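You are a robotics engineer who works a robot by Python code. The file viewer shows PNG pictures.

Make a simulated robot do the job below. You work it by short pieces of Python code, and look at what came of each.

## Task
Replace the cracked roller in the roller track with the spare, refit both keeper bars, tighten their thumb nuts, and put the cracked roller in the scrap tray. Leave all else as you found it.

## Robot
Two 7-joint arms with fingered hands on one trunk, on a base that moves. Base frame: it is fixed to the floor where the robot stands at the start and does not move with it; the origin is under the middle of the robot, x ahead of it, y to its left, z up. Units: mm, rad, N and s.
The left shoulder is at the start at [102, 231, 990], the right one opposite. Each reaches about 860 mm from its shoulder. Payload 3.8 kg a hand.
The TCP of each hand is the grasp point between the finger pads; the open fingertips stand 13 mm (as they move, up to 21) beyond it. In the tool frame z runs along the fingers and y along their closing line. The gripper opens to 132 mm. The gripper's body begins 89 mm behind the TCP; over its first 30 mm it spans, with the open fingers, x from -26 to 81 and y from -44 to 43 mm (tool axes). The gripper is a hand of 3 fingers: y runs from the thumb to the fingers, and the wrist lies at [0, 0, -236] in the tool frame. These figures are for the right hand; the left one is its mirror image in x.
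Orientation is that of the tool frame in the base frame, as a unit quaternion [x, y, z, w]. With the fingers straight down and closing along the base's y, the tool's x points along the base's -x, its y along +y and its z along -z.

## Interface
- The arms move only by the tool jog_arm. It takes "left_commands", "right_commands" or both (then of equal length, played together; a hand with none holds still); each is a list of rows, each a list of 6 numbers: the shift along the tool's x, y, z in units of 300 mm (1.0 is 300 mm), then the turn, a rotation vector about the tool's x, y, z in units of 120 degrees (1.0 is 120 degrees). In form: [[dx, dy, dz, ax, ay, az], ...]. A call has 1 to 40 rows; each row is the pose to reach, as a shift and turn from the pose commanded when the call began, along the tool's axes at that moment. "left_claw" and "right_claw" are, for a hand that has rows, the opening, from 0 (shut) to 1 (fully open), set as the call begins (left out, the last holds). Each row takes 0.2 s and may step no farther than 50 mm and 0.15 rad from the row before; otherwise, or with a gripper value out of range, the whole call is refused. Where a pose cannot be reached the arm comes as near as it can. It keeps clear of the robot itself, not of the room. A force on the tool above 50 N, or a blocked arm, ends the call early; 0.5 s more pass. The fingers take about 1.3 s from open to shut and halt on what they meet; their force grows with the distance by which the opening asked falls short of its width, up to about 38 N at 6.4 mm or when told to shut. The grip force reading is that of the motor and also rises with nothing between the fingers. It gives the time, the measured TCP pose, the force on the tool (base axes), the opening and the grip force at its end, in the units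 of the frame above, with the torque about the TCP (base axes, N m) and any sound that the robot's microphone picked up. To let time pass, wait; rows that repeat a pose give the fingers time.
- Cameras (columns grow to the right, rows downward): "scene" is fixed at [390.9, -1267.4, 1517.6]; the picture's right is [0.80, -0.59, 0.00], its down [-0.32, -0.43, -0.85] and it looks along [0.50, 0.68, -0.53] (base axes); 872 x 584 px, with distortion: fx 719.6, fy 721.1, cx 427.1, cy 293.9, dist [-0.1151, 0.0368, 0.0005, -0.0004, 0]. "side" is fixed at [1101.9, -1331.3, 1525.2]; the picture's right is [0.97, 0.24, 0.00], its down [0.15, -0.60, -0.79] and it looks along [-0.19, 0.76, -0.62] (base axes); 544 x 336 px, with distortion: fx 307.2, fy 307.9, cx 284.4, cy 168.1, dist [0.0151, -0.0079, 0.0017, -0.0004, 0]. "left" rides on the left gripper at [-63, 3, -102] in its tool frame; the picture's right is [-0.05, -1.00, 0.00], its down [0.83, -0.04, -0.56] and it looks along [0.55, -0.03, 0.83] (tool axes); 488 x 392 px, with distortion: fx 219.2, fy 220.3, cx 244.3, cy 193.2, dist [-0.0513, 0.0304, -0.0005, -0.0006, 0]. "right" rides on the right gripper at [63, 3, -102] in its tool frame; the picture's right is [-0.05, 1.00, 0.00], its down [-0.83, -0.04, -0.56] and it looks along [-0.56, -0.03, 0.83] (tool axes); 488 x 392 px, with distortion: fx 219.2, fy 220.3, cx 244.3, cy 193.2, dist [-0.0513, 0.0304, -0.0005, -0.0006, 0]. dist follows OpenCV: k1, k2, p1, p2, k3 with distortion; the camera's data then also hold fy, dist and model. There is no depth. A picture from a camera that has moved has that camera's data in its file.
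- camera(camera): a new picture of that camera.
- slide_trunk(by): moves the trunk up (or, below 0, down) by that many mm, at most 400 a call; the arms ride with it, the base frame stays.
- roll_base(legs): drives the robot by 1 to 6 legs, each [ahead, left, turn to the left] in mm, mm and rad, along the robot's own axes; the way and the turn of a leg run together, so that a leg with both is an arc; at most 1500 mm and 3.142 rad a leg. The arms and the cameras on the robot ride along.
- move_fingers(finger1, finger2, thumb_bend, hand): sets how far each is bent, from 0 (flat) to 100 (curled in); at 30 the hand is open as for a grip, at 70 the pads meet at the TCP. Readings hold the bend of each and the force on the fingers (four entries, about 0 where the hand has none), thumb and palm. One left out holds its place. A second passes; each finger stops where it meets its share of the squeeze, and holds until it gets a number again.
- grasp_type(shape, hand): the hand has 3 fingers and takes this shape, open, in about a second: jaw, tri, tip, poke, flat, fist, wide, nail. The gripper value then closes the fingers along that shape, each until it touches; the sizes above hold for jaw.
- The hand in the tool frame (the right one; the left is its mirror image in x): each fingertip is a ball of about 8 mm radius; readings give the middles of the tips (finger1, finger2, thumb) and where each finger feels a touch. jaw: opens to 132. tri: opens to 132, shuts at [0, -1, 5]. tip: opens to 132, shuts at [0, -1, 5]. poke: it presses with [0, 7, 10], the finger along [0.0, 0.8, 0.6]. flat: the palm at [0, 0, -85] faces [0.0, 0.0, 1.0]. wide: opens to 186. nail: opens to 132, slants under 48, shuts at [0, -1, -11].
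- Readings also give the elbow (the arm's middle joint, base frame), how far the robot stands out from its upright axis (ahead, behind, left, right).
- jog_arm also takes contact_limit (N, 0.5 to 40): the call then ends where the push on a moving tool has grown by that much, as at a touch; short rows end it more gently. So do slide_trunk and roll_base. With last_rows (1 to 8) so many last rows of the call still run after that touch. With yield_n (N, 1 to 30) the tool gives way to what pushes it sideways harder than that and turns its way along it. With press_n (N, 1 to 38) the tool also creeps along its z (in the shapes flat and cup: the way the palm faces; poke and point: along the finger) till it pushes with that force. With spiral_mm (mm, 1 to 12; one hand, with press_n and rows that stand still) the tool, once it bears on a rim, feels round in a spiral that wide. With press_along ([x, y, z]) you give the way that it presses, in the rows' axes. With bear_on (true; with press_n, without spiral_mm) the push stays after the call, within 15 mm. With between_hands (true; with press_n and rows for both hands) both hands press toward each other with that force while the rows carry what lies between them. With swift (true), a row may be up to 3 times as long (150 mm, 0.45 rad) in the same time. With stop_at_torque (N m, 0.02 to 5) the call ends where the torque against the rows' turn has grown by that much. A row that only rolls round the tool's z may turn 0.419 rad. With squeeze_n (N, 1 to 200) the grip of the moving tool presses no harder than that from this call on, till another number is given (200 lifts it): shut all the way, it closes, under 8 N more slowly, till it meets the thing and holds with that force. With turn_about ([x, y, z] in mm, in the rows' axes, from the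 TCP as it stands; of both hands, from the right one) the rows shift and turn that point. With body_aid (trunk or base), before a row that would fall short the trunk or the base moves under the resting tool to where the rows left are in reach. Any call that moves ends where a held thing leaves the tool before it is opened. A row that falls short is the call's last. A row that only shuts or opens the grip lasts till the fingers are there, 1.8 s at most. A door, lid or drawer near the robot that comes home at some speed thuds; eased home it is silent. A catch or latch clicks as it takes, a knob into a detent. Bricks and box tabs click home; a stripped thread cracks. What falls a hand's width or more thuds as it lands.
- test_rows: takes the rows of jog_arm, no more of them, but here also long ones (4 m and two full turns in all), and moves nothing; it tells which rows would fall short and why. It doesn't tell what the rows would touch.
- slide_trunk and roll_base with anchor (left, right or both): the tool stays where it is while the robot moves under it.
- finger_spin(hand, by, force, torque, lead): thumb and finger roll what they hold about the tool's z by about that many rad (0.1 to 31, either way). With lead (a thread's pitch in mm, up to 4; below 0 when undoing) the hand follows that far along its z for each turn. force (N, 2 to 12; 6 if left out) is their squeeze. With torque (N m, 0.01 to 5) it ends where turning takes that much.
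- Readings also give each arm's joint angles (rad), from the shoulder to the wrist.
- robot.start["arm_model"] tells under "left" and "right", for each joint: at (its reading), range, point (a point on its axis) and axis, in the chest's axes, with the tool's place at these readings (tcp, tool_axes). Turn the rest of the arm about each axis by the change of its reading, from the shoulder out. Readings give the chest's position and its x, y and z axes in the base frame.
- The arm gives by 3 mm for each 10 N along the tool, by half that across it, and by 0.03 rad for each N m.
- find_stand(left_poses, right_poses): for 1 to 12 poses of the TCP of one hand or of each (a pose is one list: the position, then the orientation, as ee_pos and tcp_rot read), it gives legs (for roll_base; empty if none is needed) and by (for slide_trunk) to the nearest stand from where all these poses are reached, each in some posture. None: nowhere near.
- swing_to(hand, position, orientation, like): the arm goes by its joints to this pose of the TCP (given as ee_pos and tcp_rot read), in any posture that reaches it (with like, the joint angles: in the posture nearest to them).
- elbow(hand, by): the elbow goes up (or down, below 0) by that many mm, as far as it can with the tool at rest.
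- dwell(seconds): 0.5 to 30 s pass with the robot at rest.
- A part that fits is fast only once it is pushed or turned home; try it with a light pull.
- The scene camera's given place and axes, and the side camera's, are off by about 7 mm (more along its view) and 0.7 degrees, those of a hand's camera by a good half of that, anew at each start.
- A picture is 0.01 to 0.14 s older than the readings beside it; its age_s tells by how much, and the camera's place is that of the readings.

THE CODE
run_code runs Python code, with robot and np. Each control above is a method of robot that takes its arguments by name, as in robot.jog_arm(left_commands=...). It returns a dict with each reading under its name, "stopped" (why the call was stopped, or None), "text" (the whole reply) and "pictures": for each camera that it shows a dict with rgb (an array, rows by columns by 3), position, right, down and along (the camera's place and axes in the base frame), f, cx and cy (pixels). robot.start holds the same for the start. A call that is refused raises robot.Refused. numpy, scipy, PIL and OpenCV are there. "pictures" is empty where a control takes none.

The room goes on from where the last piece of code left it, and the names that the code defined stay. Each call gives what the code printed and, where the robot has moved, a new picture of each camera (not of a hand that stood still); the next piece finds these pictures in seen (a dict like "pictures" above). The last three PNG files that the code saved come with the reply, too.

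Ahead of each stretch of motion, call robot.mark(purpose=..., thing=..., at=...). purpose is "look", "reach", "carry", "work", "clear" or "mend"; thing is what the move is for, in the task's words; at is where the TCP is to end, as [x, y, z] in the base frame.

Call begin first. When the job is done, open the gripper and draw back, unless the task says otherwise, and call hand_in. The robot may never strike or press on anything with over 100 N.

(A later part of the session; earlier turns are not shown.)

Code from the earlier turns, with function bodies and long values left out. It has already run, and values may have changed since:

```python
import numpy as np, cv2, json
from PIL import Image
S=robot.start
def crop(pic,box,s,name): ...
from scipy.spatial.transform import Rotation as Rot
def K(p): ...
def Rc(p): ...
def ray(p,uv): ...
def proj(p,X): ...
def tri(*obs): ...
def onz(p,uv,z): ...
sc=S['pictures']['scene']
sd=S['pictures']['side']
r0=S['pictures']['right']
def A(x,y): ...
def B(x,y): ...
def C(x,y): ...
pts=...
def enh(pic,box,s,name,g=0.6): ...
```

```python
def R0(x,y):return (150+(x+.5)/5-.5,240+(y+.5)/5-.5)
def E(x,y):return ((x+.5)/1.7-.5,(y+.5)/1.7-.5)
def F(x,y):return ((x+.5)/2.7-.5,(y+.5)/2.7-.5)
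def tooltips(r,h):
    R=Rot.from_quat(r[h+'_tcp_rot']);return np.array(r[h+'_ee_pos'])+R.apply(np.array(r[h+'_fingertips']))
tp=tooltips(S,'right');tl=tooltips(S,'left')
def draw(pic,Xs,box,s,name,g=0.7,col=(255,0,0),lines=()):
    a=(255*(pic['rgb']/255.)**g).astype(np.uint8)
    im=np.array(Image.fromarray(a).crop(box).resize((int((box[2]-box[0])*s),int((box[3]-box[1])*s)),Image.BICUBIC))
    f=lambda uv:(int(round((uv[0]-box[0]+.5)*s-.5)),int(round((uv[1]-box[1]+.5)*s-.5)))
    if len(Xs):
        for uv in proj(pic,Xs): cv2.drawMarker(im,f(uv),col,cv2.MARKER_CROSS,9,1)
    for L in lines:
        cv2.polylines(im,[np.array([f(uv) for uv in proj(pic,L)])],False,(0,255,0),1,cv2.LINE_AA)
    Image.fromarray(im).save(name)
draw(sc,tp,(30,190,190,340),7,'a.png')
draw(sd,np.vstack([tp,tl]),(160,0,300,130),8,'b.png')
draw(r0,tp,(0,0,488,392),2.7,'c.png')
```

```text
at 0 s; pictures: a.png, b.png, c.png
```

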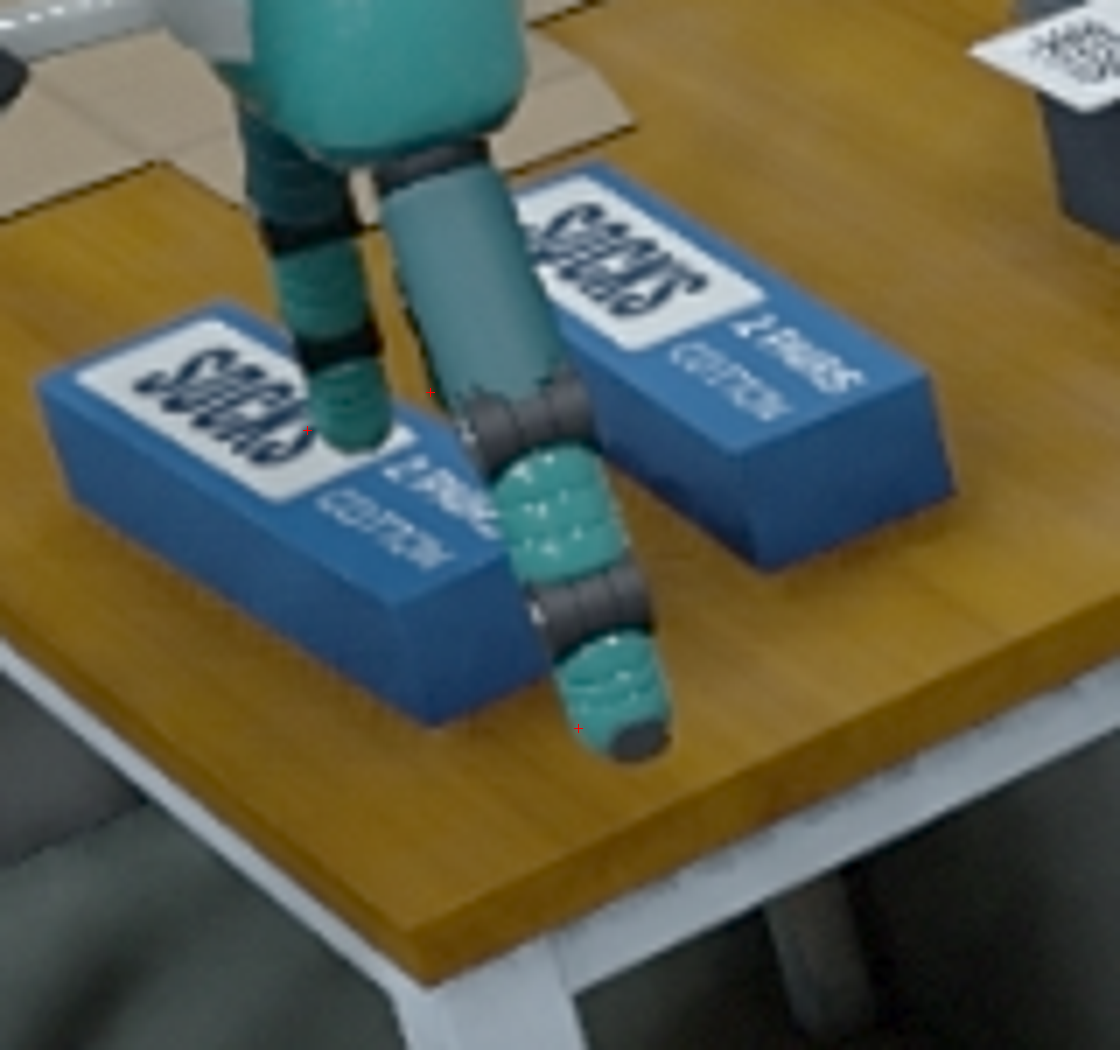

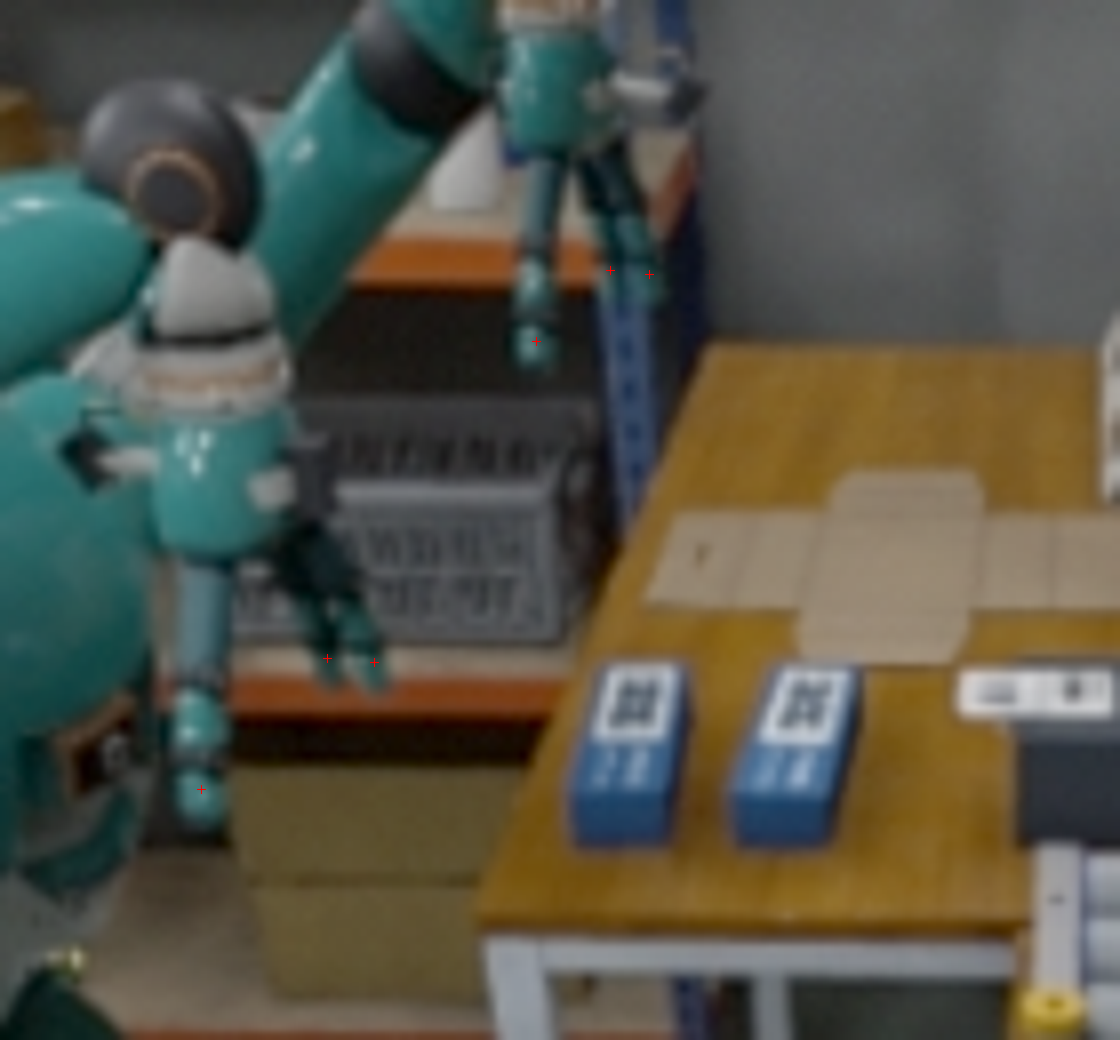

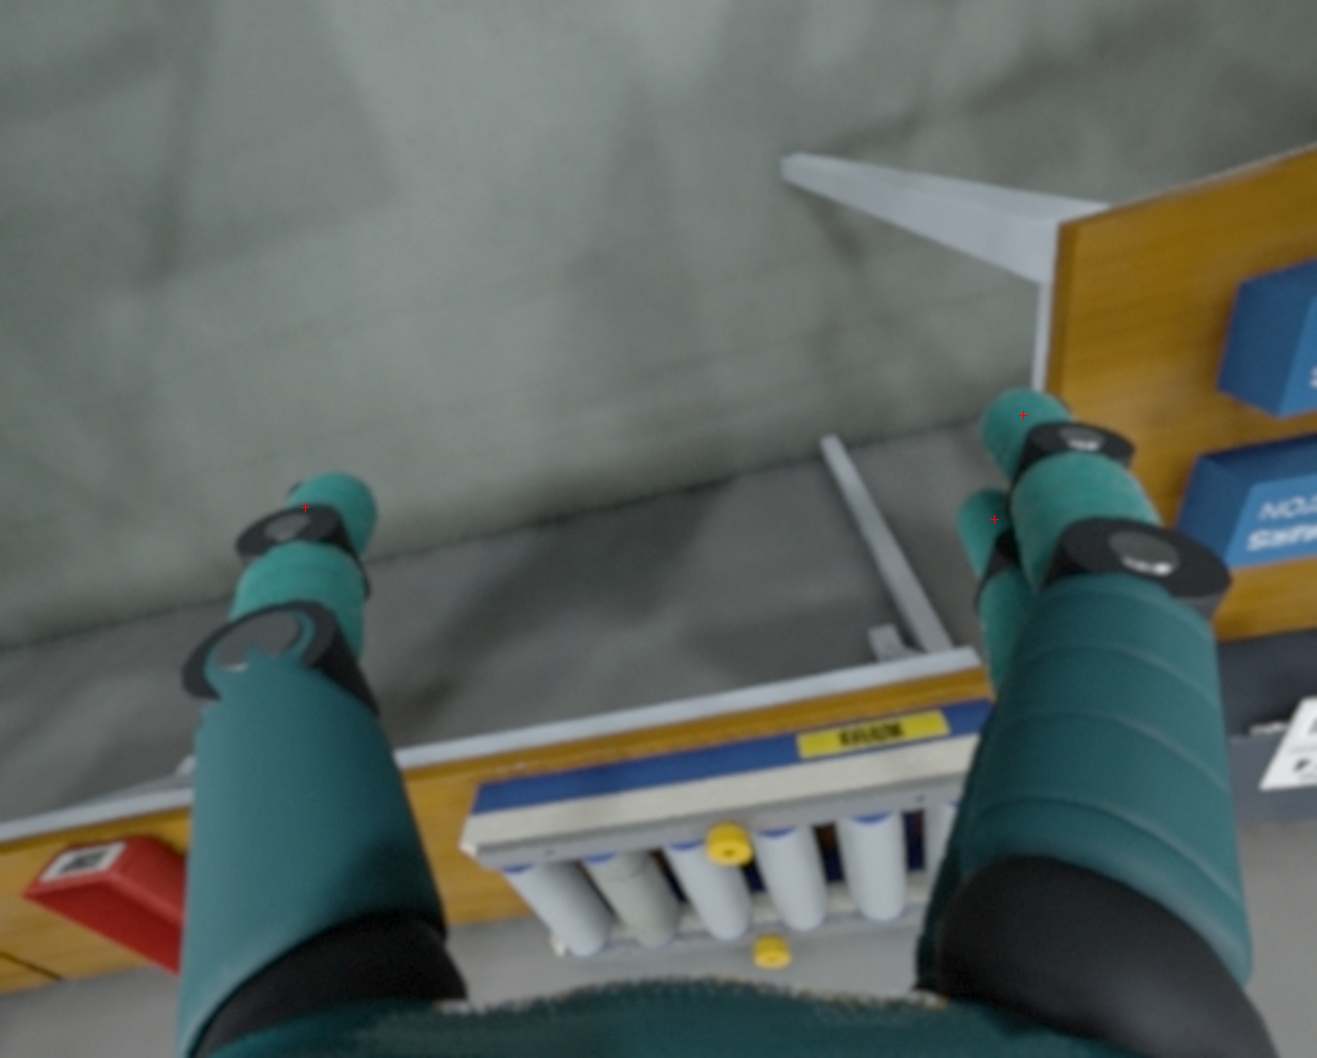

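```python
from scipy.optimize import least_squares
CAMS=['scene','side','right','left']
PIC={'sc':('scene',sc),'sd':('side',sd),'r0':('right',r0)}
COR={c:np.zeros(6) for c in CAMS}
def fix(p,cam,c=None):
    c=COR[cam] if c is None else c
    R=Rc(p);U,_,Vt=np.linalg.svd(R);R=U@Vt
    R2=R@Rot.from_rotvec(c[3:]/1000).as_matrix()
    q=dict(p);q['position']=np.array(p['position'])+R@c[:3];q['right'],q['down'],q['along']=R2.T
    return q
OBS=[];KNOWN={}
def ob(name,pic,uv,s=0.6):OBS.append((name,pic,np.array(uv,float),s))
for k,(a,c) in pts.items():
    s=0.4 if k.startswith(('nut','hole')) else 1.0
    ob(k,'sc',a,s);ob(k,'sd',c,s)
ob('nutN','r0',R0(601,379),.5);ob('nutF','r0',R0(679,577),.6);ob('holeN_R','r0',R0(267,379),.5);ob('holeN_L','r0',R0(955,278),.5);ob('footN','r0',R0(137,255),1)
def G(x,y):return (30+(x+.5)/7-.5,190+(y+.5)/7-.5)
def H(x,y):return (160+(x+.5)/8-.5,(y+.5)/8-.5)
ob('tabc','sc',G(413,931));ob('tabc','sd',H(477,914));ob('tabc','r0',F(1075,223),1)
ob('legW','sc',E(601,832),1.5);ob('legW','r0',F(822,440),1.5)
ob('legF','sd',F(648,637),1.5);ob('legF','r0',F(784,170),1.5)
ob('sock1','sc',G(432,727));ob('sock1','sd',H(576,845));ob('sock1','r0',F(1217,390),1)
ob('sock2','sc',G(766,574));ob('sock2','sd',H(735,846))
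KNOWN['t0']=tp[0];KNOWN['t1']=tp[1];KNOWN['t2']=tp[2];KNOWN['l2']=tl[2]
ob('t0','sc',G(351,417),1.5);ob('t2','sc',G(623,715),2);ob('t0','sd',H(328,665),1);ob('t1','sd',H(372,668),1);ob('t2','sd',H(202,800),1);ob('l2','sd',H(534,347),1)
P={}
def bundle(extra=None,verbose=True):
    names=sorted({o[0] for o in OBS if o[0] not in KNOWN})
    for n in names:
        if n not in P: P[n]=tri(*[(fix(PIC[o[1]][1],PIC[o[1]][0]),o[2]) for o in OBS if o[0]==n])[0]
    x0=np.concatenate([COR[c] for c in CAMS]+[P[n] for n in names])
    sig={'scene':[4,4,7,7,7,7],'side':[4,4,7,7,7,7],'right':[2,2,3.5,4,4,4],'left':[2,2,3.5,4,4,4]}
    byp={}
    for o in OBS: byp.setdefault(o[1],[]).append(o)
    def res(x,rep=False):
        cor={c:x[6*i:6*i+6] for i,c in enumerate(CAMS)}
        X=dict(KNOWN);X.update({n:x[24+3*i:27+3*i] for i,n in enumerate(names)})
        out=[cor[c]/np.array(sig[c]) for c in CAMS]
        for pk,os in byp.items():
            cam,p=PIC[pk];q=fix(p,cam,cor[cam])
            e=proj(q,[X[o[0]] for o in os])-np.array([o[2] for o in os])
            if rep:
                for o,ee in zip(os,e):
                    if np.linalg.norm(ee)>2*o[3]:print('  big',o[0],pk,ee)
            out.append((e/np.array([o[3] for o in os])[:,None]).ravel())
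        if extra: out.append(np.array(extra(X)))
        return np.concatenate(out)
    r=least_squares(res,x0,loss='soft_l1',f_scale=2.)
    for i,c in enumerate(CAMS):COR[c]=r.x[6*i:6*i+6]
    for i,n in enumerate(names):P[n]=r.x[24+3*i:27+3*i]
    res(r.x,True)
    if verbose:
        print('cost',r.cost,COR)
    return r
def ex(X):
    h=['holeN_R','holeN_L','holeF_R','holeF_L'];m=np.mean([X[k][2] for k in h])
    return [(X[k][2]-m)/.3 for k in h]+[(X['nutN'][2]-X['nutF'][2])/.5,X['legW'][2]/3,X['legF'][2]/3]
bundle(ex)
th=np.arctan2(*(-(P['holeN_L']-P['holeN_R']+P['holeF_L']-P['holeF_R'])*[1,-1,1])[:2]);print('th',th)
def setframe(th):
    global N,U,RB
    N=np.array([np.cos(th),np.sin(th),0]);U=np.array([-np.sin(th),np.cos(th),0]);RB=np.array([N,U,[0,0,1]]).T
setframe(th)
toB=lambda X:np.array(X)@RB
toW=lambda b:np.array(b,float)@RB.T
for k in P:print(k,P[k],toB(P[k]))
scf=fix(sc,'scene');sdf=fix(sd,'side');r0f=fix(r0,'right')
print('wall floor',[toB(onz(scf,E(*p),0)) for p in [(620,828),(860,985),(400,668),(270,572)]],[toB(onz(r0f,F(*p),0)) for p in [(400,556),(700,487),(100,628),(960,422)]])
zb=P['footN'][2]
print('back edge',[toB(onz(scf,E(*p),zb)) for p in [(900,478),(1100,563),(1400,692)]],[toB(onz(sdf,F(*p),zb)) for p in [(990,520),(1020,640),(1085,880)]])
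print('front edge',[toB(onz(sdf,F(*p),zb)) for p in [(766,520),(758,660),(747,880)]],toB(onz(scf,A(72,376),zb)))
```

```text
big sock1 sc [ 2.8 -0.6]
  big tabc r0 [0.4 2.7]
  big sock1 r0 [  0.2 -34.1]
cost 85.28656066208869 {'scene': array([-2.8,  2.2, -5.9, -6.3, -1.7,  8.6]), 'side': array([ 1.5, -3.1,  4.4,  3.4, -1.1, -0.6]), 'right': array([-0.4, -0.8, -2.7,  1.6, -0.7, -1.6]), 'left': array([ 0., -0., -0.,  0., -0., -0.])}
th 0.21621140049795604
board c [ 991.8 -831.7  859.6] [  790.3 -1025.1   859.6]
board c2 [1058.8 -817.7  861.4] [  858.8 -1025.8   861.4]
footF [1131.  -493.9  854.7] [ 998.7 -725.   854.7]
footN [ 917.5 -542.5  858.9] [ 779.8 -726.7  858.9]
holeF_L [1041.7 -154.3  924.3] [ 984.4 -374.2  924.3]
holeF_R [1102.1 -426.5  924.3] [ 984.9 -653.   924.3]
holeN_L [ 850.8 -195.2  924.2] [ 789.1 -373.2  924.2]
holeN_R [ 910.4 -469.   924.2] [ 788.6 -653.4  924.2]
legF [ 517.7 -152.5   -0.3] [ 473.  -260.    -0.3]
legW [1031.3  -38.2   -0. ] [ 999.1 -258.5   -0. ]
nutF [1072.  -290.   941.9] [ 984.9 -513.2  941.9]
nutN [ 880.7 -331.9  941.8] [ 789.  -513.1  941.8]
sock1 [531.6 -92.6 865.6] [ 499.3 -204.4  865.6]
sock2 [621.8 -57.9 859.3] [ 594.9 -190.   859.3]
spare pin [1025.  -822.   888.8] [  824.8 -1022.7   888.8]
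tabc [ 499.7 -164.   854.6] [ 452.8 -267.4  854.6]
tray1 [ 984.  -880.5  896.1] [  772.2 -1071.1   896.1]
tray2 [1215.  -828.7  893.4] [ 1008.9 -1070.1   893.4]
tray3 [1235.4 -931.5  894.4] [ 1006.8 -1174.9   894.4]
tray4 [1006.1 -980.1  892.9] [  772.4 -1173.1   892.9]
wall floor [array([1025.7, -276. ,    0. ]), array([1037. , -751.4,    0. ]), array([1033. ,  329.7,    0. ]), array([1037.5,  805. ,    0. ])] [array([ 1036. , -1297.9,     0. ]), array([1042.2, -540.1,    0. ]), array([ 1038. , -2219.7,     0. ]), array([1033.6,   34.9,    0. ])]
back edge [array([1026.5, -752.1,  858.9]), array([1022.1, -980.4,  858.9]), array([ 1016.6, -1258.1,   858.9])] [array([1033.4, -792. ,  858.9]), array([1031. , -972. ,  858.9]), array([ 1031.5, -1209.9,   858.9])]
front edge [array([ 767.4, -799.9,  858.9]), array([  765.9, -1005.1,   858.9]), array([  765.7, -1218.1,   858.9])] [ 765.4 -287.5  858.9]
at 0 s; pictures: none, as the robot has not moved
```

```python
OBS[:]=[o for o in OBS if not(o[0]=='sock1' and o[1]=='r0')]
bundle(ex)
def avg(cam,n=6):
    ps=[robot.camera(camera=cam)['pictures'][cam] for _ in range(n)]
    p=dict(ps[-1]);p['rgb']=np.mean([q['rgb'] for q in ps],0).round().astype(np.uint8);return p
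scA=avg('scene',8);sdA=avg('side',8)
scf=fix(scA,'scene');sdf=fix(sdA,'side')
Rr=Rot.from_quat(S['right_tcp_rot']);pr=np.array(S['right_ee_pos'])
L=[pr+Rr.apply([[x,0,-300],[x,0,-150],[x,0,20]]) for x in (-50,0,50)]+[pr+Rr.apply([[-80,0,z],[80,0,z]]) for z in (-89,-119,-150,-236)]
draw(scf,[],(0,40,180,320),4,'a.png',lines=L)
draw(sdf,[],(150,0,230,110),10,'b.png',lines=L)
draw(scf,[],(240,180,520,345),5.2,'c.png')
for k in P:print(k,toB(P[k]))
```

```text
cost 10.03713070001849 {'scene': array([-1.3,  1. , -7.7, -7.1, -2.9,  6.8]), 'side': array([ 0.9, -3.2,  5. ,  3.5, -0.8, -1.4]), 'right': array([-0. ,  0.2, -0.6,  0.8, -1.7, -0.6]), 'left': array([ 0.,  0., -0., -0., -0.,  0.])}
board c [  790.1 -1026.3   861.1]
board c2 [  858.3 -1026.9   863.1]
footF [ 998.2 -725.6  855.7]
footN [ 780.  -726.8  859.1]
holeF_L [ 983.5 -374.3  924.7]
holeF_R [ 984.6 -653.1  924.7]
holeN_L [ 788.  -374.2  924.7]
holeN_R [ 788.4 -653.5  924.6]
legF [ 475.3 -261.    -0.2]
legW [ 998.3 -259.9    0. ]
nutF [ 984.  -513.6  942.4]
nutN [ 788.4 -513.5  942.3]
sock1 [ 498.6 -188.5  857.2]
sock2 [ 594.3 -188.5  858.2]
spare pin [  824.5 -1023.8   890.4]
tabc [ 452.2 -269.1  855.2]
tray1 [  772.  -1072.3   897.7]
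tray2 [ 1008.  -1071.    895.4]
tray3 [ 1005.7 -1175.7   896.9]
tray4 [  772.2 -1174.2   894.9]
at 0 s; pictures: a.png, b.png, c.png
```

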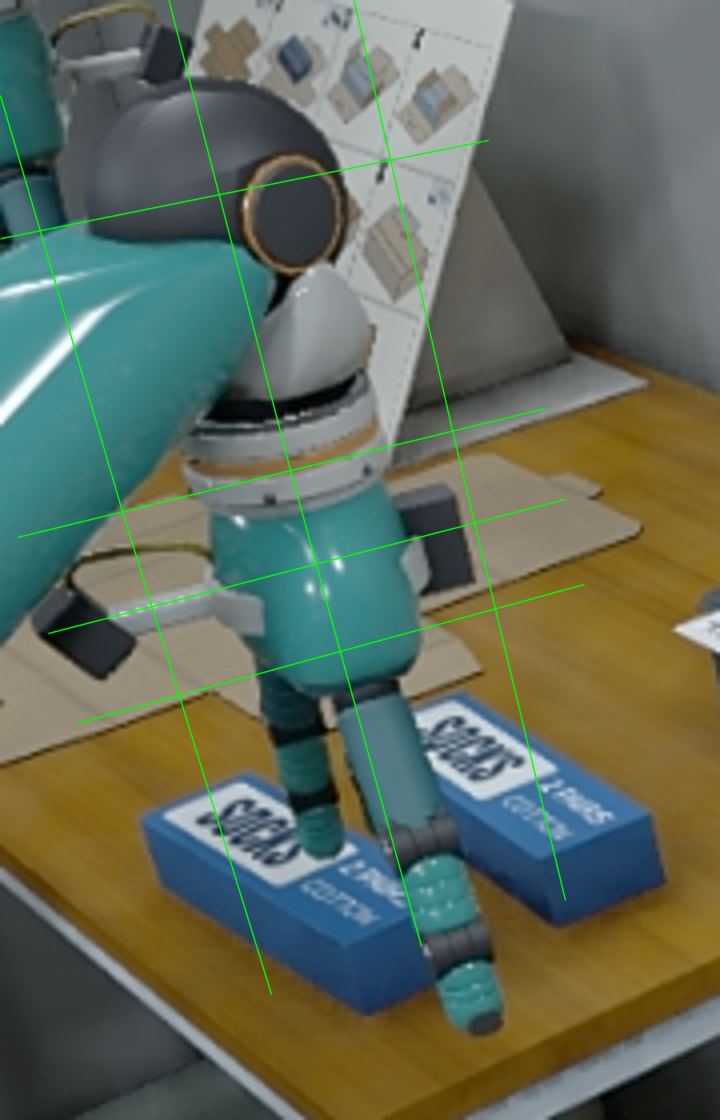

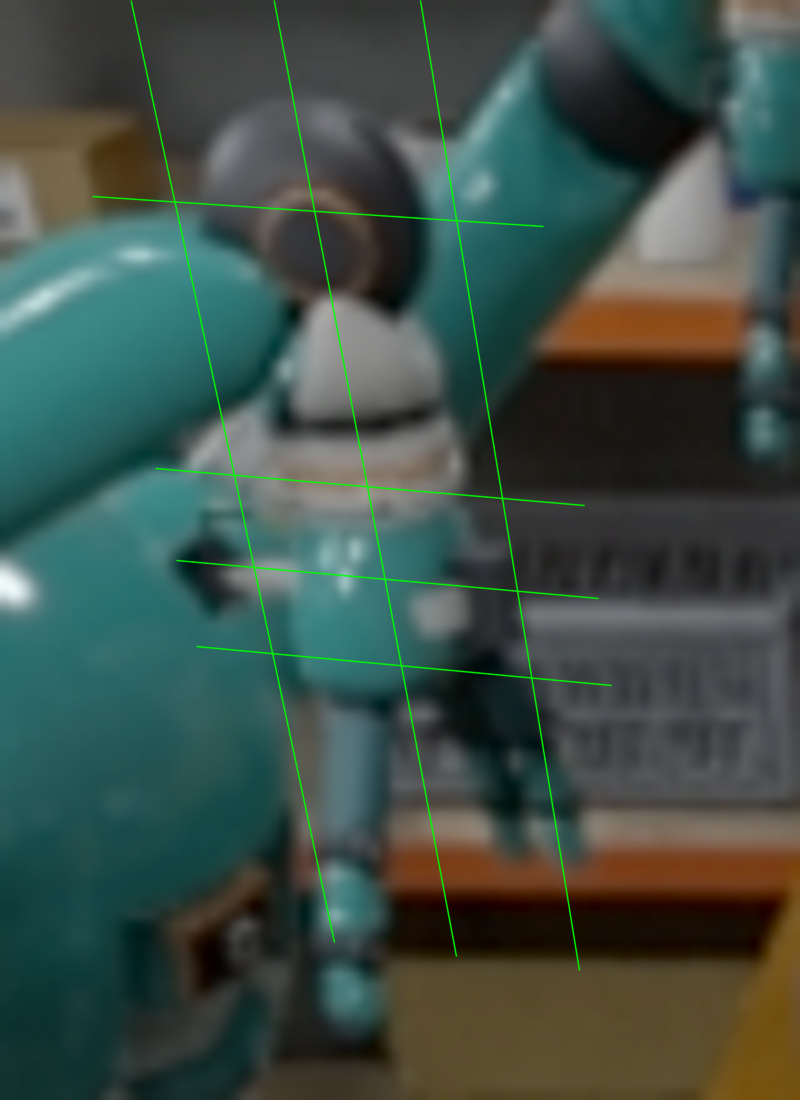

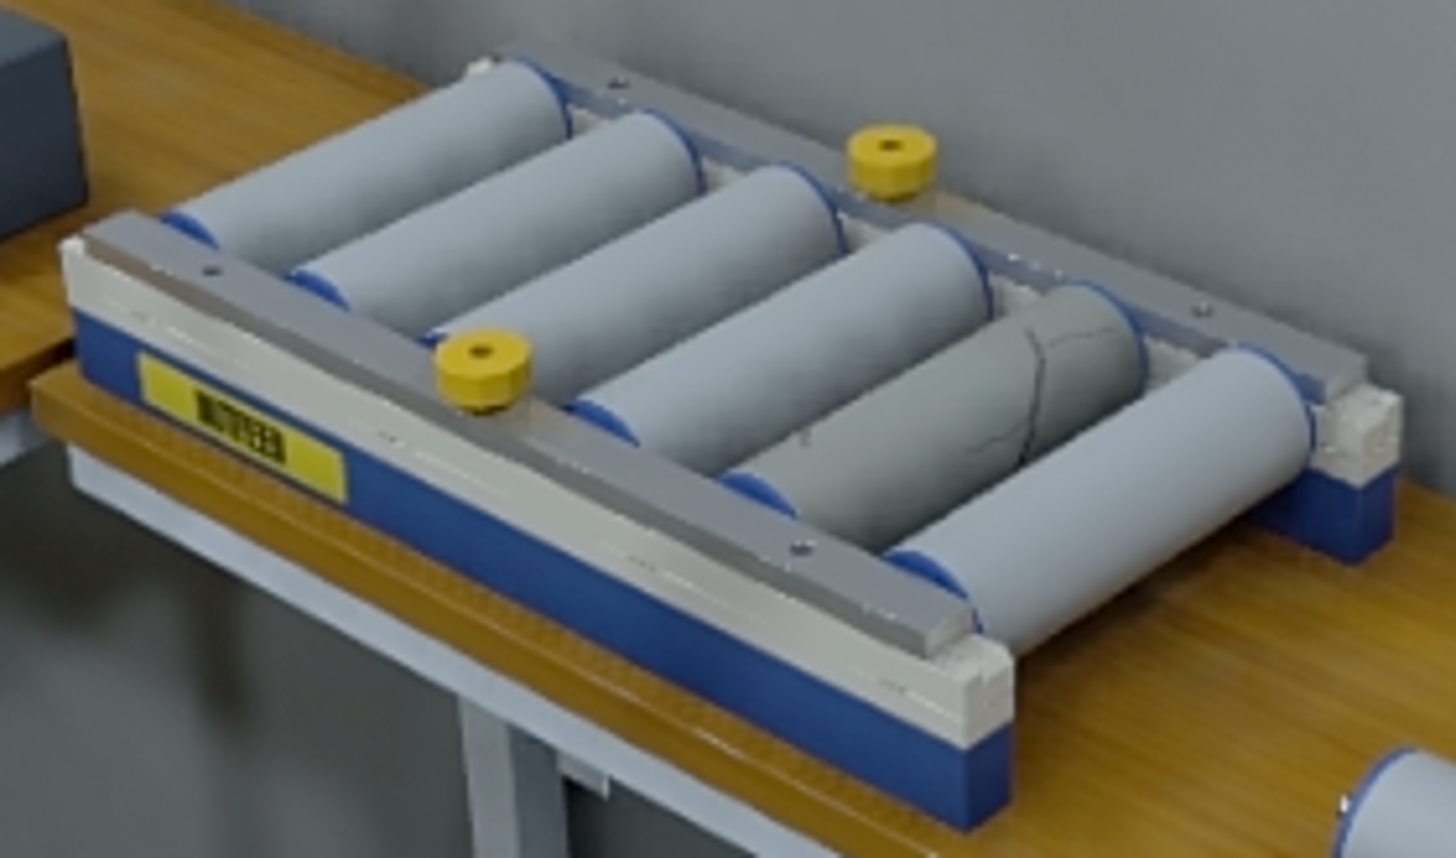

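```python
def D(x,y):return (240+(x+.5)/5.2-.5,180+(y+.5)/5.2-.5)
def onplane(p,uv,axis,val):
    o,d=ray(p,uv);o=toB(o);d=toB(d);return o+d*(val-o[axis])/d[axis]
for nm,p in {'barN top R front':(929,634),'barN top R back':(972,603),'barN top L front':(84,228),'barN top L back':(135,209),'barF top R front':(1329,378),'barF top R back':(1368,355)}.items():
    print(nm,onplane(scf,D(*p),2,924.7))
c=onplane(scf,D(929,634),2,924.7)
print('bar bottom',onplane(scf,D(929,657),0,c[0]))
for p in [(968,682),(968,749),(968,832)]:print(onplane(scf,D(*p),0,777))
print('nut',[onplane(scf,D(*p),2,942) for p in [(435,353),(531,351),(847,146),(937,145)]])
def circ(c,r,ax,n=36):
    t=np.linspace(0,2*np.pi,n+1);a,b=[i for i in range(3) if i!=ax];X=np.tile(np.array(c,float),(n+1,1));X[:,a]+=r*np.cos(t);X[:,b]+=r*np.sin(t);return toW(X)
def box(lo,hi):
    (a,b,c),(d,e,f)=lo,hi
    return [toW([[a,b,z],[d,b,z],[d,e,z],[a,e,z],[a,b,z]]) for z in (c,f)]
def model(n0=788.3,n1=984.1,u0=-513.7,zt=924.7,zr=907,r=25,hl=85):
    L=[];nm=(n0+n1)/2
    for n in (n0,n1):
        L+=box((n-10,u0-202,zt-8),(n+10,u0+202,zt))+[circ((n,u0,zt+17.6),14,2),circ((n,u0,zt+7.6),14,2)]
    for k in range(6):
        for s in (-1,1):L.append(circ((nm+s*hl,u0+175-70*k,zr),r,0))
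    return L
draw(scf,[],(240,180,520,345),5.2,'a.png',lines=model())
draw(sdf,[],(275,95,370,190),12,'b.png',lines=model())
```

```text
barN top R front [ 777.6 -714.6  924.7]
barN top R back [ 798.3 -713.2  924.7]
barN top L front [ 778.9 -314.1  924.7]
barN top L back [ 799.9 -316.3  924.7]
barF top R front [ 974.9 -712.9  924.7]
barF top R back [ 995.6 -713.5  924.7]
bar bottom [ 777.6 -714.4  916.6]
[ 777.  -730.1  915. ]
[ 777.  -729.8  891.3]
[ 777.  -729.5  861.1]
nut [array([ 777.8, -502.8,  942. ]), array([ 798.6, -525.5,  942. ]), array([ 973.9, -501.4,  942. ]), array([ 995. , -525.2,  942. ])]
at 0 s; pictures: a.png, b.png
```

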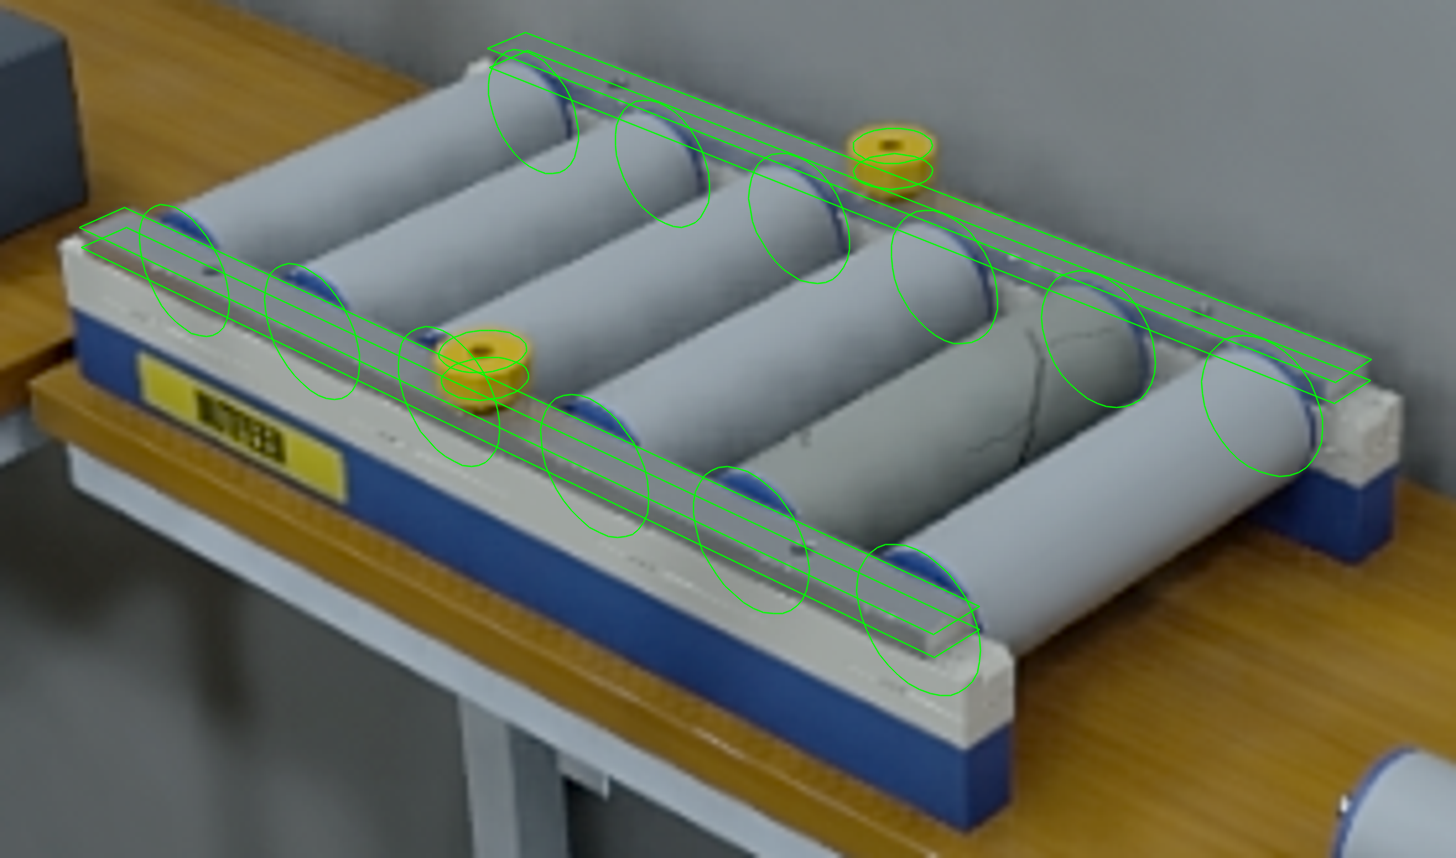

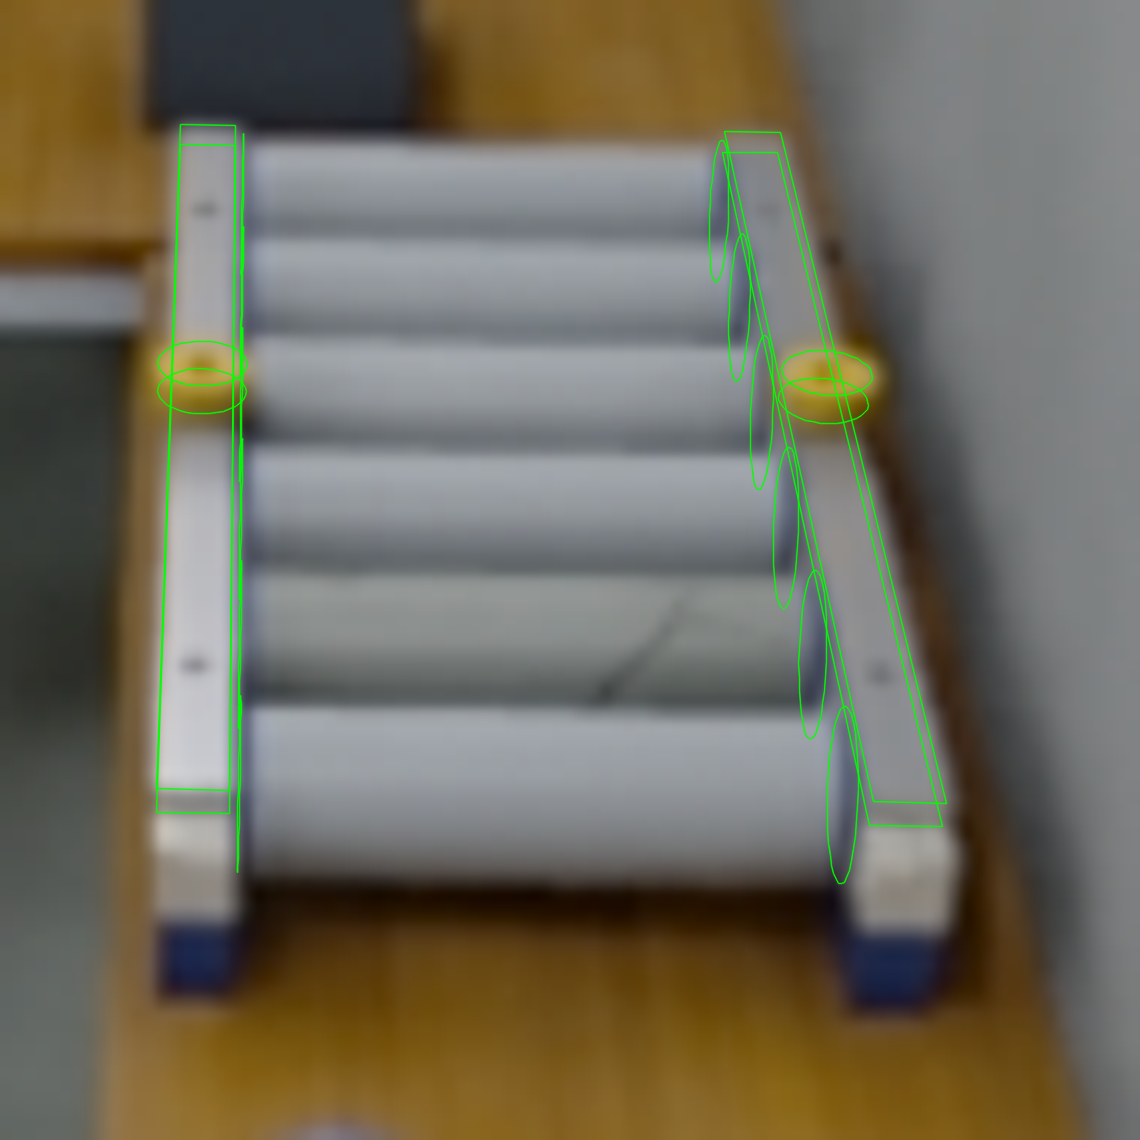

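```python
import time
def ori(yaw,tx=0,ty=0):
    # yaw (deg, ccw from above) 0: tool x=-N, y=+U, z down ; tx tilt about N, ty tilt about U (bench axes)
    R=RB@Rot.from_rotvec(np.radians([tx,ty,0])).as_matrix()@Rot.from_euler('z',yaw,degrees=True).as_matrix()@np.diag([-1,1,-1.])
    return Rot.from_matrix(R)
def pose(b,yaw,**k):return list(map(float,toW(b)))+list(map(float,ori(yaw,**k).as_quat()))
Rp=[pose((788,-513,935),0),pose((984,-513,935),0),pose((984,-513,1010),0),pose((788,-513,925),90),pose((984,-513,925),-90),pose((984,-513,1000),-90),pose((886,-619,910),0),pose((886,-1123,890),0),pose((825,-930,895),90),pose((940,-380,935),-90),pose((900,-790,875),0)]
r=robot.find_stand(right_poses=Rp);print(r['text'])
Lp=[pose((788,-513,935),180),pose((984,-513,935),180),pose((984,-513,1010),180),pose((788,-513,925),90),pose((984,-513,925),-90),pose((984,-513,1000),-90),pose((940,-380,935),-90)]
r=robot.find_stand(left_poses=Lp,right_poses=Rp[6:9]);print(r['text'])
print(toB([0,0,0]))
```

```text
legs: [[600.0, -450.0, 0.0], [0.0, 0.0, 0.524]]
by: 100.0
legs: [[600.0, -450.0, 0.0]]
by: 0.0
[0. 0. 0.]
at 0 s; pictures: scene, side
```

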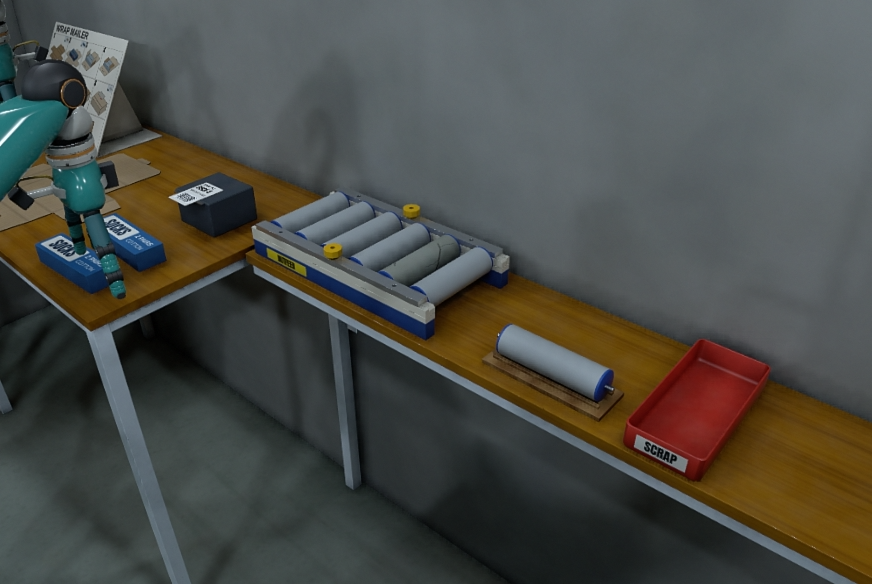

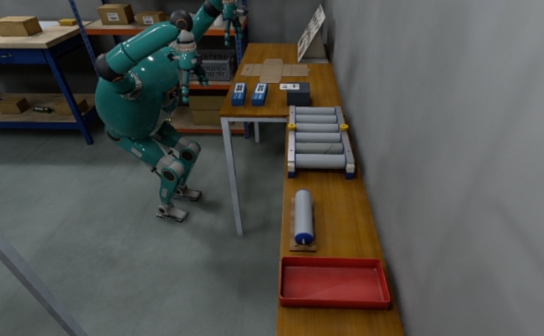

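```python
AM=S['arm_model']
def fk(h,q,chest):
    m=AM[h];R=np.eye(3);t=np.zeros(3);pts_=[]
    for i in range(7):
        a=np.array(m['axis'][i]);a=a/np.linalg.norm(a);p=np.array(m['point'][i])
        pts_.append(R@p+t)
        Ri=cv2.Rodrigues(a*(q[i]-m['at'][i]))[0]
        t=R@(p-Ri@p)+t;R=R@Ri
    cp,cR=chest
    return cR@(R@np.array(m['tcp'])+t)+cp, cR@R@np.array(m['tool_axes']).T, np.array(pts_)@cR.T+cp
def chest_of(r):return np.array(r['chest position']),np.array(r['chest axes']).T
p,R,J=fk('right',S['right_joint angles'],chest_of(S));print(p,R,J)
def ik(h,pos,R,chest,q0,w=0.02):
    lo,hi=np.array(AM[h]['range']).T;Rm=R.as_matrix()
    def f(q):
        p,Rq,J=fk(h,q,chest)
        return np.concatenate([p-pos,300*cv2.Rodrigues(Rm.T@Rq)[0].ravel(),w*50*(q-q0)])
    r=least_squares(f,np.clip(q0,lo+.02,hi-.02),bounds=(lo+.01,hi-.01))
    return r.x,np.linalg.norm(r.fun[:6])
def chest_at(n,u,hd,dz=0,pitch=0.6,dx=59):
    Rz=Rot.from_euler('z',th+hd).as_matrix()
    return toW((n,u,0))+Rz@np.array([dx,0,972+dz]),Rz@Rot.from_euler('y',pitch).as_matrix()
np.set_printoptions(precision=2)
for (n,u,dz,pit,dx) in [(420,-660,0,.6,59),(420,-660,150,.45,40),(470,-660,150,.45,40)]:
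    ch=chest_at(n,u,0,dz,pit,dx);print('stand',n,u,dz)
    for h,lst in (('right',Rp),('left',Lp)):
        for ps in lst:
            best=None
            for j7 in (-2,0,2):
                q0=np.array([1.8,0.9,-1.4,1.3,-0.9,1.5,j7])
                q,e=ik(h,np.array(ps[:3]),Rot.from_quat(ps[3:]),ch,q0)
                if best is None or e<best[1]-.1:best=(q,e)
            print(h,toB(ps[:3]).round(),best[0],round(best[1],1),toB(fk(h,best[0],ch)[2][3]).round())
```

```text
[ 514.5 -362.7 1054.9] [[-1. -0.  0.]
 [-0.  1.  0.]
 [-0.  0. -1.]] [[  75.7 -173.7  960.9]
 [ 101.5 -230.8  989.8]
 [ 144.5 -304.1 1036. ]
 [ 266.3 -456.7 1153. ]
 [ 350.6 -444.8 1204.9]
 [ 514.4 -363.1 1291.3]
 [ 514.4 -363.1 1236.2]]
stand 420 -660 0
right [ 788. -513.  935.] [ 2.56  0.37 -1.17  1.48 -1.2   1.75 -2.97] 0.0 [ 811. -804. 1107.]
right [ 984. -513.  935.] [ 2.65 -0.   -1.63  0.2  -1.07  1.82  2.35] 0.8 [ 763. -696. 1082.]
right [ 984. -513. 1010.] [ 2.76  0.05 -1.59  0.19 -1.06  1.9   2.35] 22.0 [ 752. -703. 1118.]
right [ 788. -513.  925.] [ 2.96  0.42 -1.73  1.5  -0.75  1.35  1.5 ] 0.0 [ 746. -806. 1207.]
right [ 984. -513.  925.] [ 2.63  0.07 -1.54  0.35 -1.15  1.79 -2.28] 0.1 [ 776. -714. 1085.]
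right [ 984. -513. 1000.] [ 2.74  0.04 -1.54  0.19 -1.11  1.89 -2.36] 18.8 [ 754. -702. 1114.]
right [ 886. -619.  910.] [ 2.94  0.65 -1.97  1.57 -0.75  1.29  2.77] 0.0 [ 760. -883. 1208.]
right [  886. -1123.   890.] [ 2.04  1.89 -1.18  1.71 -1.29  1.77  1.92] 0.0 [  604. -1197.  1060.]
right [ 825. -930.  895.] [ 2.3   1.69 -1.24  2.19 -1.12  1.72  1.06] 0.0 [  660. -1172.  1074.]
right [ 940. -380.  935.] [ 2.72 -0.18 -1.54  0.19 -1.08  1.71 -2.17] 49.2 [ 720. -650. 1076.]
right [ 900. -790.  875.] [ 2.52  1.19 -1.57  1.9  -1.16  1.53  2.79] 0.0 [  771. -1060.  1110.]
left [ 788. -513.  935.] [ 2.73  1.36 -1.5   2.2  -0.94  1.6   2.98] 0.0 [ 718. -223. 1145.]
left [ 984. -513.  935.] [ 2.62  1.07 -1.65  1.45 -1.1   1.66  2.48] 0.0 [ 781. -297. 1133.]
left [ 984. -513. 1010.] [ 2.75  1.01 -1.69  1.26 -1.02  1.79  2.39] 0.0 [ 770. -320. 1166.]
left [ 788. -513.  925.] [ 2.76  1.36 -1.57  2.23 -0.95  1.56  1.4 ] 0.0 [ 715. -223. 1149.]
left [ 984. -513.  925.] [ 2.19  0.99 -0.97  1.47 -1.45  1.99 -2.12] 0.0 [ 817. -298. 1038.]
left [ 984. -513. 1000.] [ 2.53  1.01 -1.32  1.29 -1.22  1.93 -2.23] 0.0 [ 794. -312. 1121.]
left [ 940. -380.  935.] [ 2.23  1.42 -1.12  1.68 -1.28  1.91 -2.31] 0.0 [ 733. -193. 1065.]
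stand 420 -660 150
right [ 788. -513.  935.] [ 2.22  0.31 -1.38  1.6  -1.39  1.49 -2.96] 0.0 [ 814. -810. 1191.]
right [ 984. -513.  935.] [ 2.32  0.07 -1.76  0.57 -1.03  1.47  2.49] 0.0 [ 784. -735. 1185.]
right [ 984. -513. 1010.] [ 2.4   0.02 -1.69  0.37 -1.03  1.65  2.41] 0.0 [ 767. -715. 1208.]
right [ 788. -513.  925.] [ 2.96  0.1  -2.25  1.59 -0.28  0.79  1.12] 0.0 [ 680. -718. 1351.]
right [ 984. -513.  925.] [ 2.25  0.07 -1.59  0.58 -1.22  1.51 -2.19] 0.0 [ 789. -740. 1169.]
right [ 984. -513. 1000.] [ 2.37  0.04 -1.56  0.42 -1.16  1.65 -2.27] 0.1 [ 773. -722. 1202.]
right [ 886. -619.  910.] [ 2.83  0.28 -2.47  1.61 -0.31  0.75  2.41] 0.0 [ 730. -780. 1344.]
right [  886. -1123.   890.] [ 1.76  1.78 -1.49  1.75 -1.37  1.31  1.92] 0.0 [  605. -1196.  1196.]
right [ 825. -930.  895.] [ 1.84  1.59 -1.41  2.25 -1.47  1.36  1.08] 0.0 [  661. -1173.  1190.]
right [ 940. -380.  935.] [ 2.34 -0.29 -1.56  0.19 -1.19  1.5  -2.18] 39.3 [ 715. -646. 1153.]
right [ 900. -790.  875.] [ 1.99  1.07 -1.53  1.91 -1.48  1.35  2.83] 0.0 [  783. -1058.  1174.]
left [ 788. -513.  935.] [ 2.6   1.21 -2.05  2.33 -1.26  1.07  2.99] 0.0 [ 721. -255. 1307.]
left [ 984. -513.  935.] [ 2.22  1.01 -1.72  1.54 -1.24  1.35  2.5 ] 0.0 [ 787. -295. 1227.]
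left [ 984. -513. 1010.] [ 2.38  1.02 -1.75  1.48 -1.13  1.46  2.45] 0.0 [ 774. -301. 1267.]
left [ 788. -513.  925.] [ 2.1   1.26 -1.48  2.34 -1.4   1.38  1.52] 0.0 [ 744. -221. 1212.]
left [ 984. -513.  925.] [ 2.02  1.   -1.42  1.54 -1.41  1.5  -2.16] 0.0 [ 793. -283. 1178.]
left [ 984. -513. 1000.] [ 2.14  1.02 -1.39  1.49 -1.32  1.62 -2.19] 0.0 [ 788. -288. 1213.]
left [ 940. -380.  935.] [ 1.92  1.39 -1.38  1.77 -1.39  1.5  -2.33] 0.0 [ 715. -184. 1187.]
stand 470 -660 150
right [ 788. -513.  935.] [ 2.23  0.29 -1.35  1.73 -1.4   1.48 -2.79] 0.0 [ 862. -802. 1192.]
right [ 984. -513.  935.] [ 2.45  0.2  -1.9   0.99 -0.88  1.29  2.69] 0.0 [ 835. -764. 1237.]
right [ 984. -513. 1010.] [ 2.54  0.22 -1.84  0.91 -0.84  1.43  2.65] 0.0 [ 823. -764. 1267.]
right [ 788. -513.  925.] [ 2.96  0.15 -2.1   1.73 -0.48  0.76  1.38] 0.0 [ 731. -730. 1359.]
right [ 984. -513.  925.] [ 2.25  0.22 -1.54  1.   -1.27  1.46 -1.92] 0.0 [ 856. -782. 1187.]
right [ 984. -513. 1000.] [ 2.37  0.24 -1.5   0.93 -1.2   1.57 -1.96] 0.0 [ 845. -778. 1225.]
right [ 886. -619.  910.] [ 2.96  0.24 -2.49  1.79 -0.18  0.64  2.4 ] 0.0 [ 746. -763. 1368.]
right [  886. -1123.   890.] [ 1.7   1.92 -1.47  1.94 -1.37  1.27  1.96] 0.0 [  610. -1204.  1209.]
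right [ 825. -930.  895.] [ 1.8   1.69 -1.37  2.44 -1.49  1.35  1.16] 0.0 [  683. -1185.  1195.]
right [ 940. -380.  935.] [ 2.37 -0.34 -1.57  0.19 -1.15  1.55 -2.12] 14.8 [ 750. -634. 1155.]
right [ 900. -790.  875.] [ 1.93  1.12 -1.44  2.1  -1.54  1.39  2.98] 0.0 [  824. -1074.  1164.]
left [ 788. -513.  935.] [ 1.75  1.19 -0.99  2.5  -1.4   1.66 -2.99] 0.0 [ 803. -216. 1141.]
left [ 984. -513.  935.] [ 2.19  1.1  -1.64  1.77 -1.3   1.37  2.66] 0.0 [ 823. -267. 1224.]
left [ 984. -513. 1010.] [ 2.38  1.12 -1.69  1.72 -1.16  1.45  2.6 ] 0.0 [ 807. -273. 1269.]
left [ 788. -513.  925.] [ 2.72  1.17 -2.17  2.5  -1.31  0.94  1.58] 0.1 [ 761. -267. 1330.]
left [ 984. -513.  925.] [ 2.01  1.09 -1.42  1.78 -1.41  1.48 -2.02] 0.0 [ 829. -258. 1184.]
left [ 984. -513. 1000.] [ 2.07  1.1  -1.28  1.73 -1.34  1.66 -2.03] 0.0 [ 826. -261. 1204.]
left [ 940. -380.  935.] [ 1.89  1.5  -1.34  1.99 -1.39  1.49 -2.23] 0.0 [ 735. -163. 1191.]
at 0 s; pictures: none, as the robot has not moved
```

```python
l0=S['pictures']['left']
enh(l0,(0,0,488,392),2.7,'a.png',0.6)
for z in (0,200,500,800,1000,1200):
    print(z,toB(onz(l0,(420,148),z)),toB(onz(l0,(487,180),z)),toB(onz(l0,(487,148),z)),'|',toB(onz(sdf,(0,235),z)),toB(onz(sdf,(85,335),z)))
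for nm,p in {'egg c':(365,255),'egg front':(482,215),'egg back':(258,270),'knee':(497,455),'toe':(508,572)}.items():
    o,d=ray(sdf,F(*p));y0={'knee':-120,'toe':-100}.get(nm,0);print(nm,o+d*(y0-o[1])/d[1])
```

```text
0 [  -90.2  -1013.46     0.  ] [ -398.24 -1508.49     0.  ] [ -157.16 -1406.06     0.  ] | [-1031.7   -300.15     0.  ] [-172.51 -880.37   -0.  ]
200 [  17.39 -855.59  200.  ] [ -240.45 -1269.93   200.  ] [  -38.66 -1184.19   200.  ] | [-792.56 -461.58  200.  ] [ -46.08 -965.69  200.  ]
500 [ 178.77 -618.77  500.  ] [  -3.75 -912.08  500.  ] [ 139.09 -851.39  500.  ] | [-433.84 -703.73  500.  ] [  143.58 -1093.67   500.  ]
800 [ 340.14 -381.96  800.  ] [ 232.94 -554.23  800.  ] [ 316.84 -518.58  800.  ] | [ -75.12 -945.88  800.  ] [  333.24 -1221.65   800.  ]
1000 [ 447.73 -224.08 1000.  ] [ 390.74 -315.66 1000.  ] [ 435.34 -296.71 1000.  ] | [  164.02 -1107.31  1000.  ] [  459.67 -1306.97  1000.  ]
1200 [ 555.31  -66.21 1200.  ] [ 548.53  -77.1  1200.  ] [ 553.84  -74.85 1200.  ] | [  403.17 -1268.74  1200.  ] [  586.11 -1392.29  1200.  ]
egg c [-67.76   0.   814.63]
egg front [217.84   0.   925.95]
egg back [-347.13    0.    749.68]
knee [ 208.54 -120.    448.11]
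toe [ 142.43 -100.     61.56]
at 0 s; pictures: a.png
```

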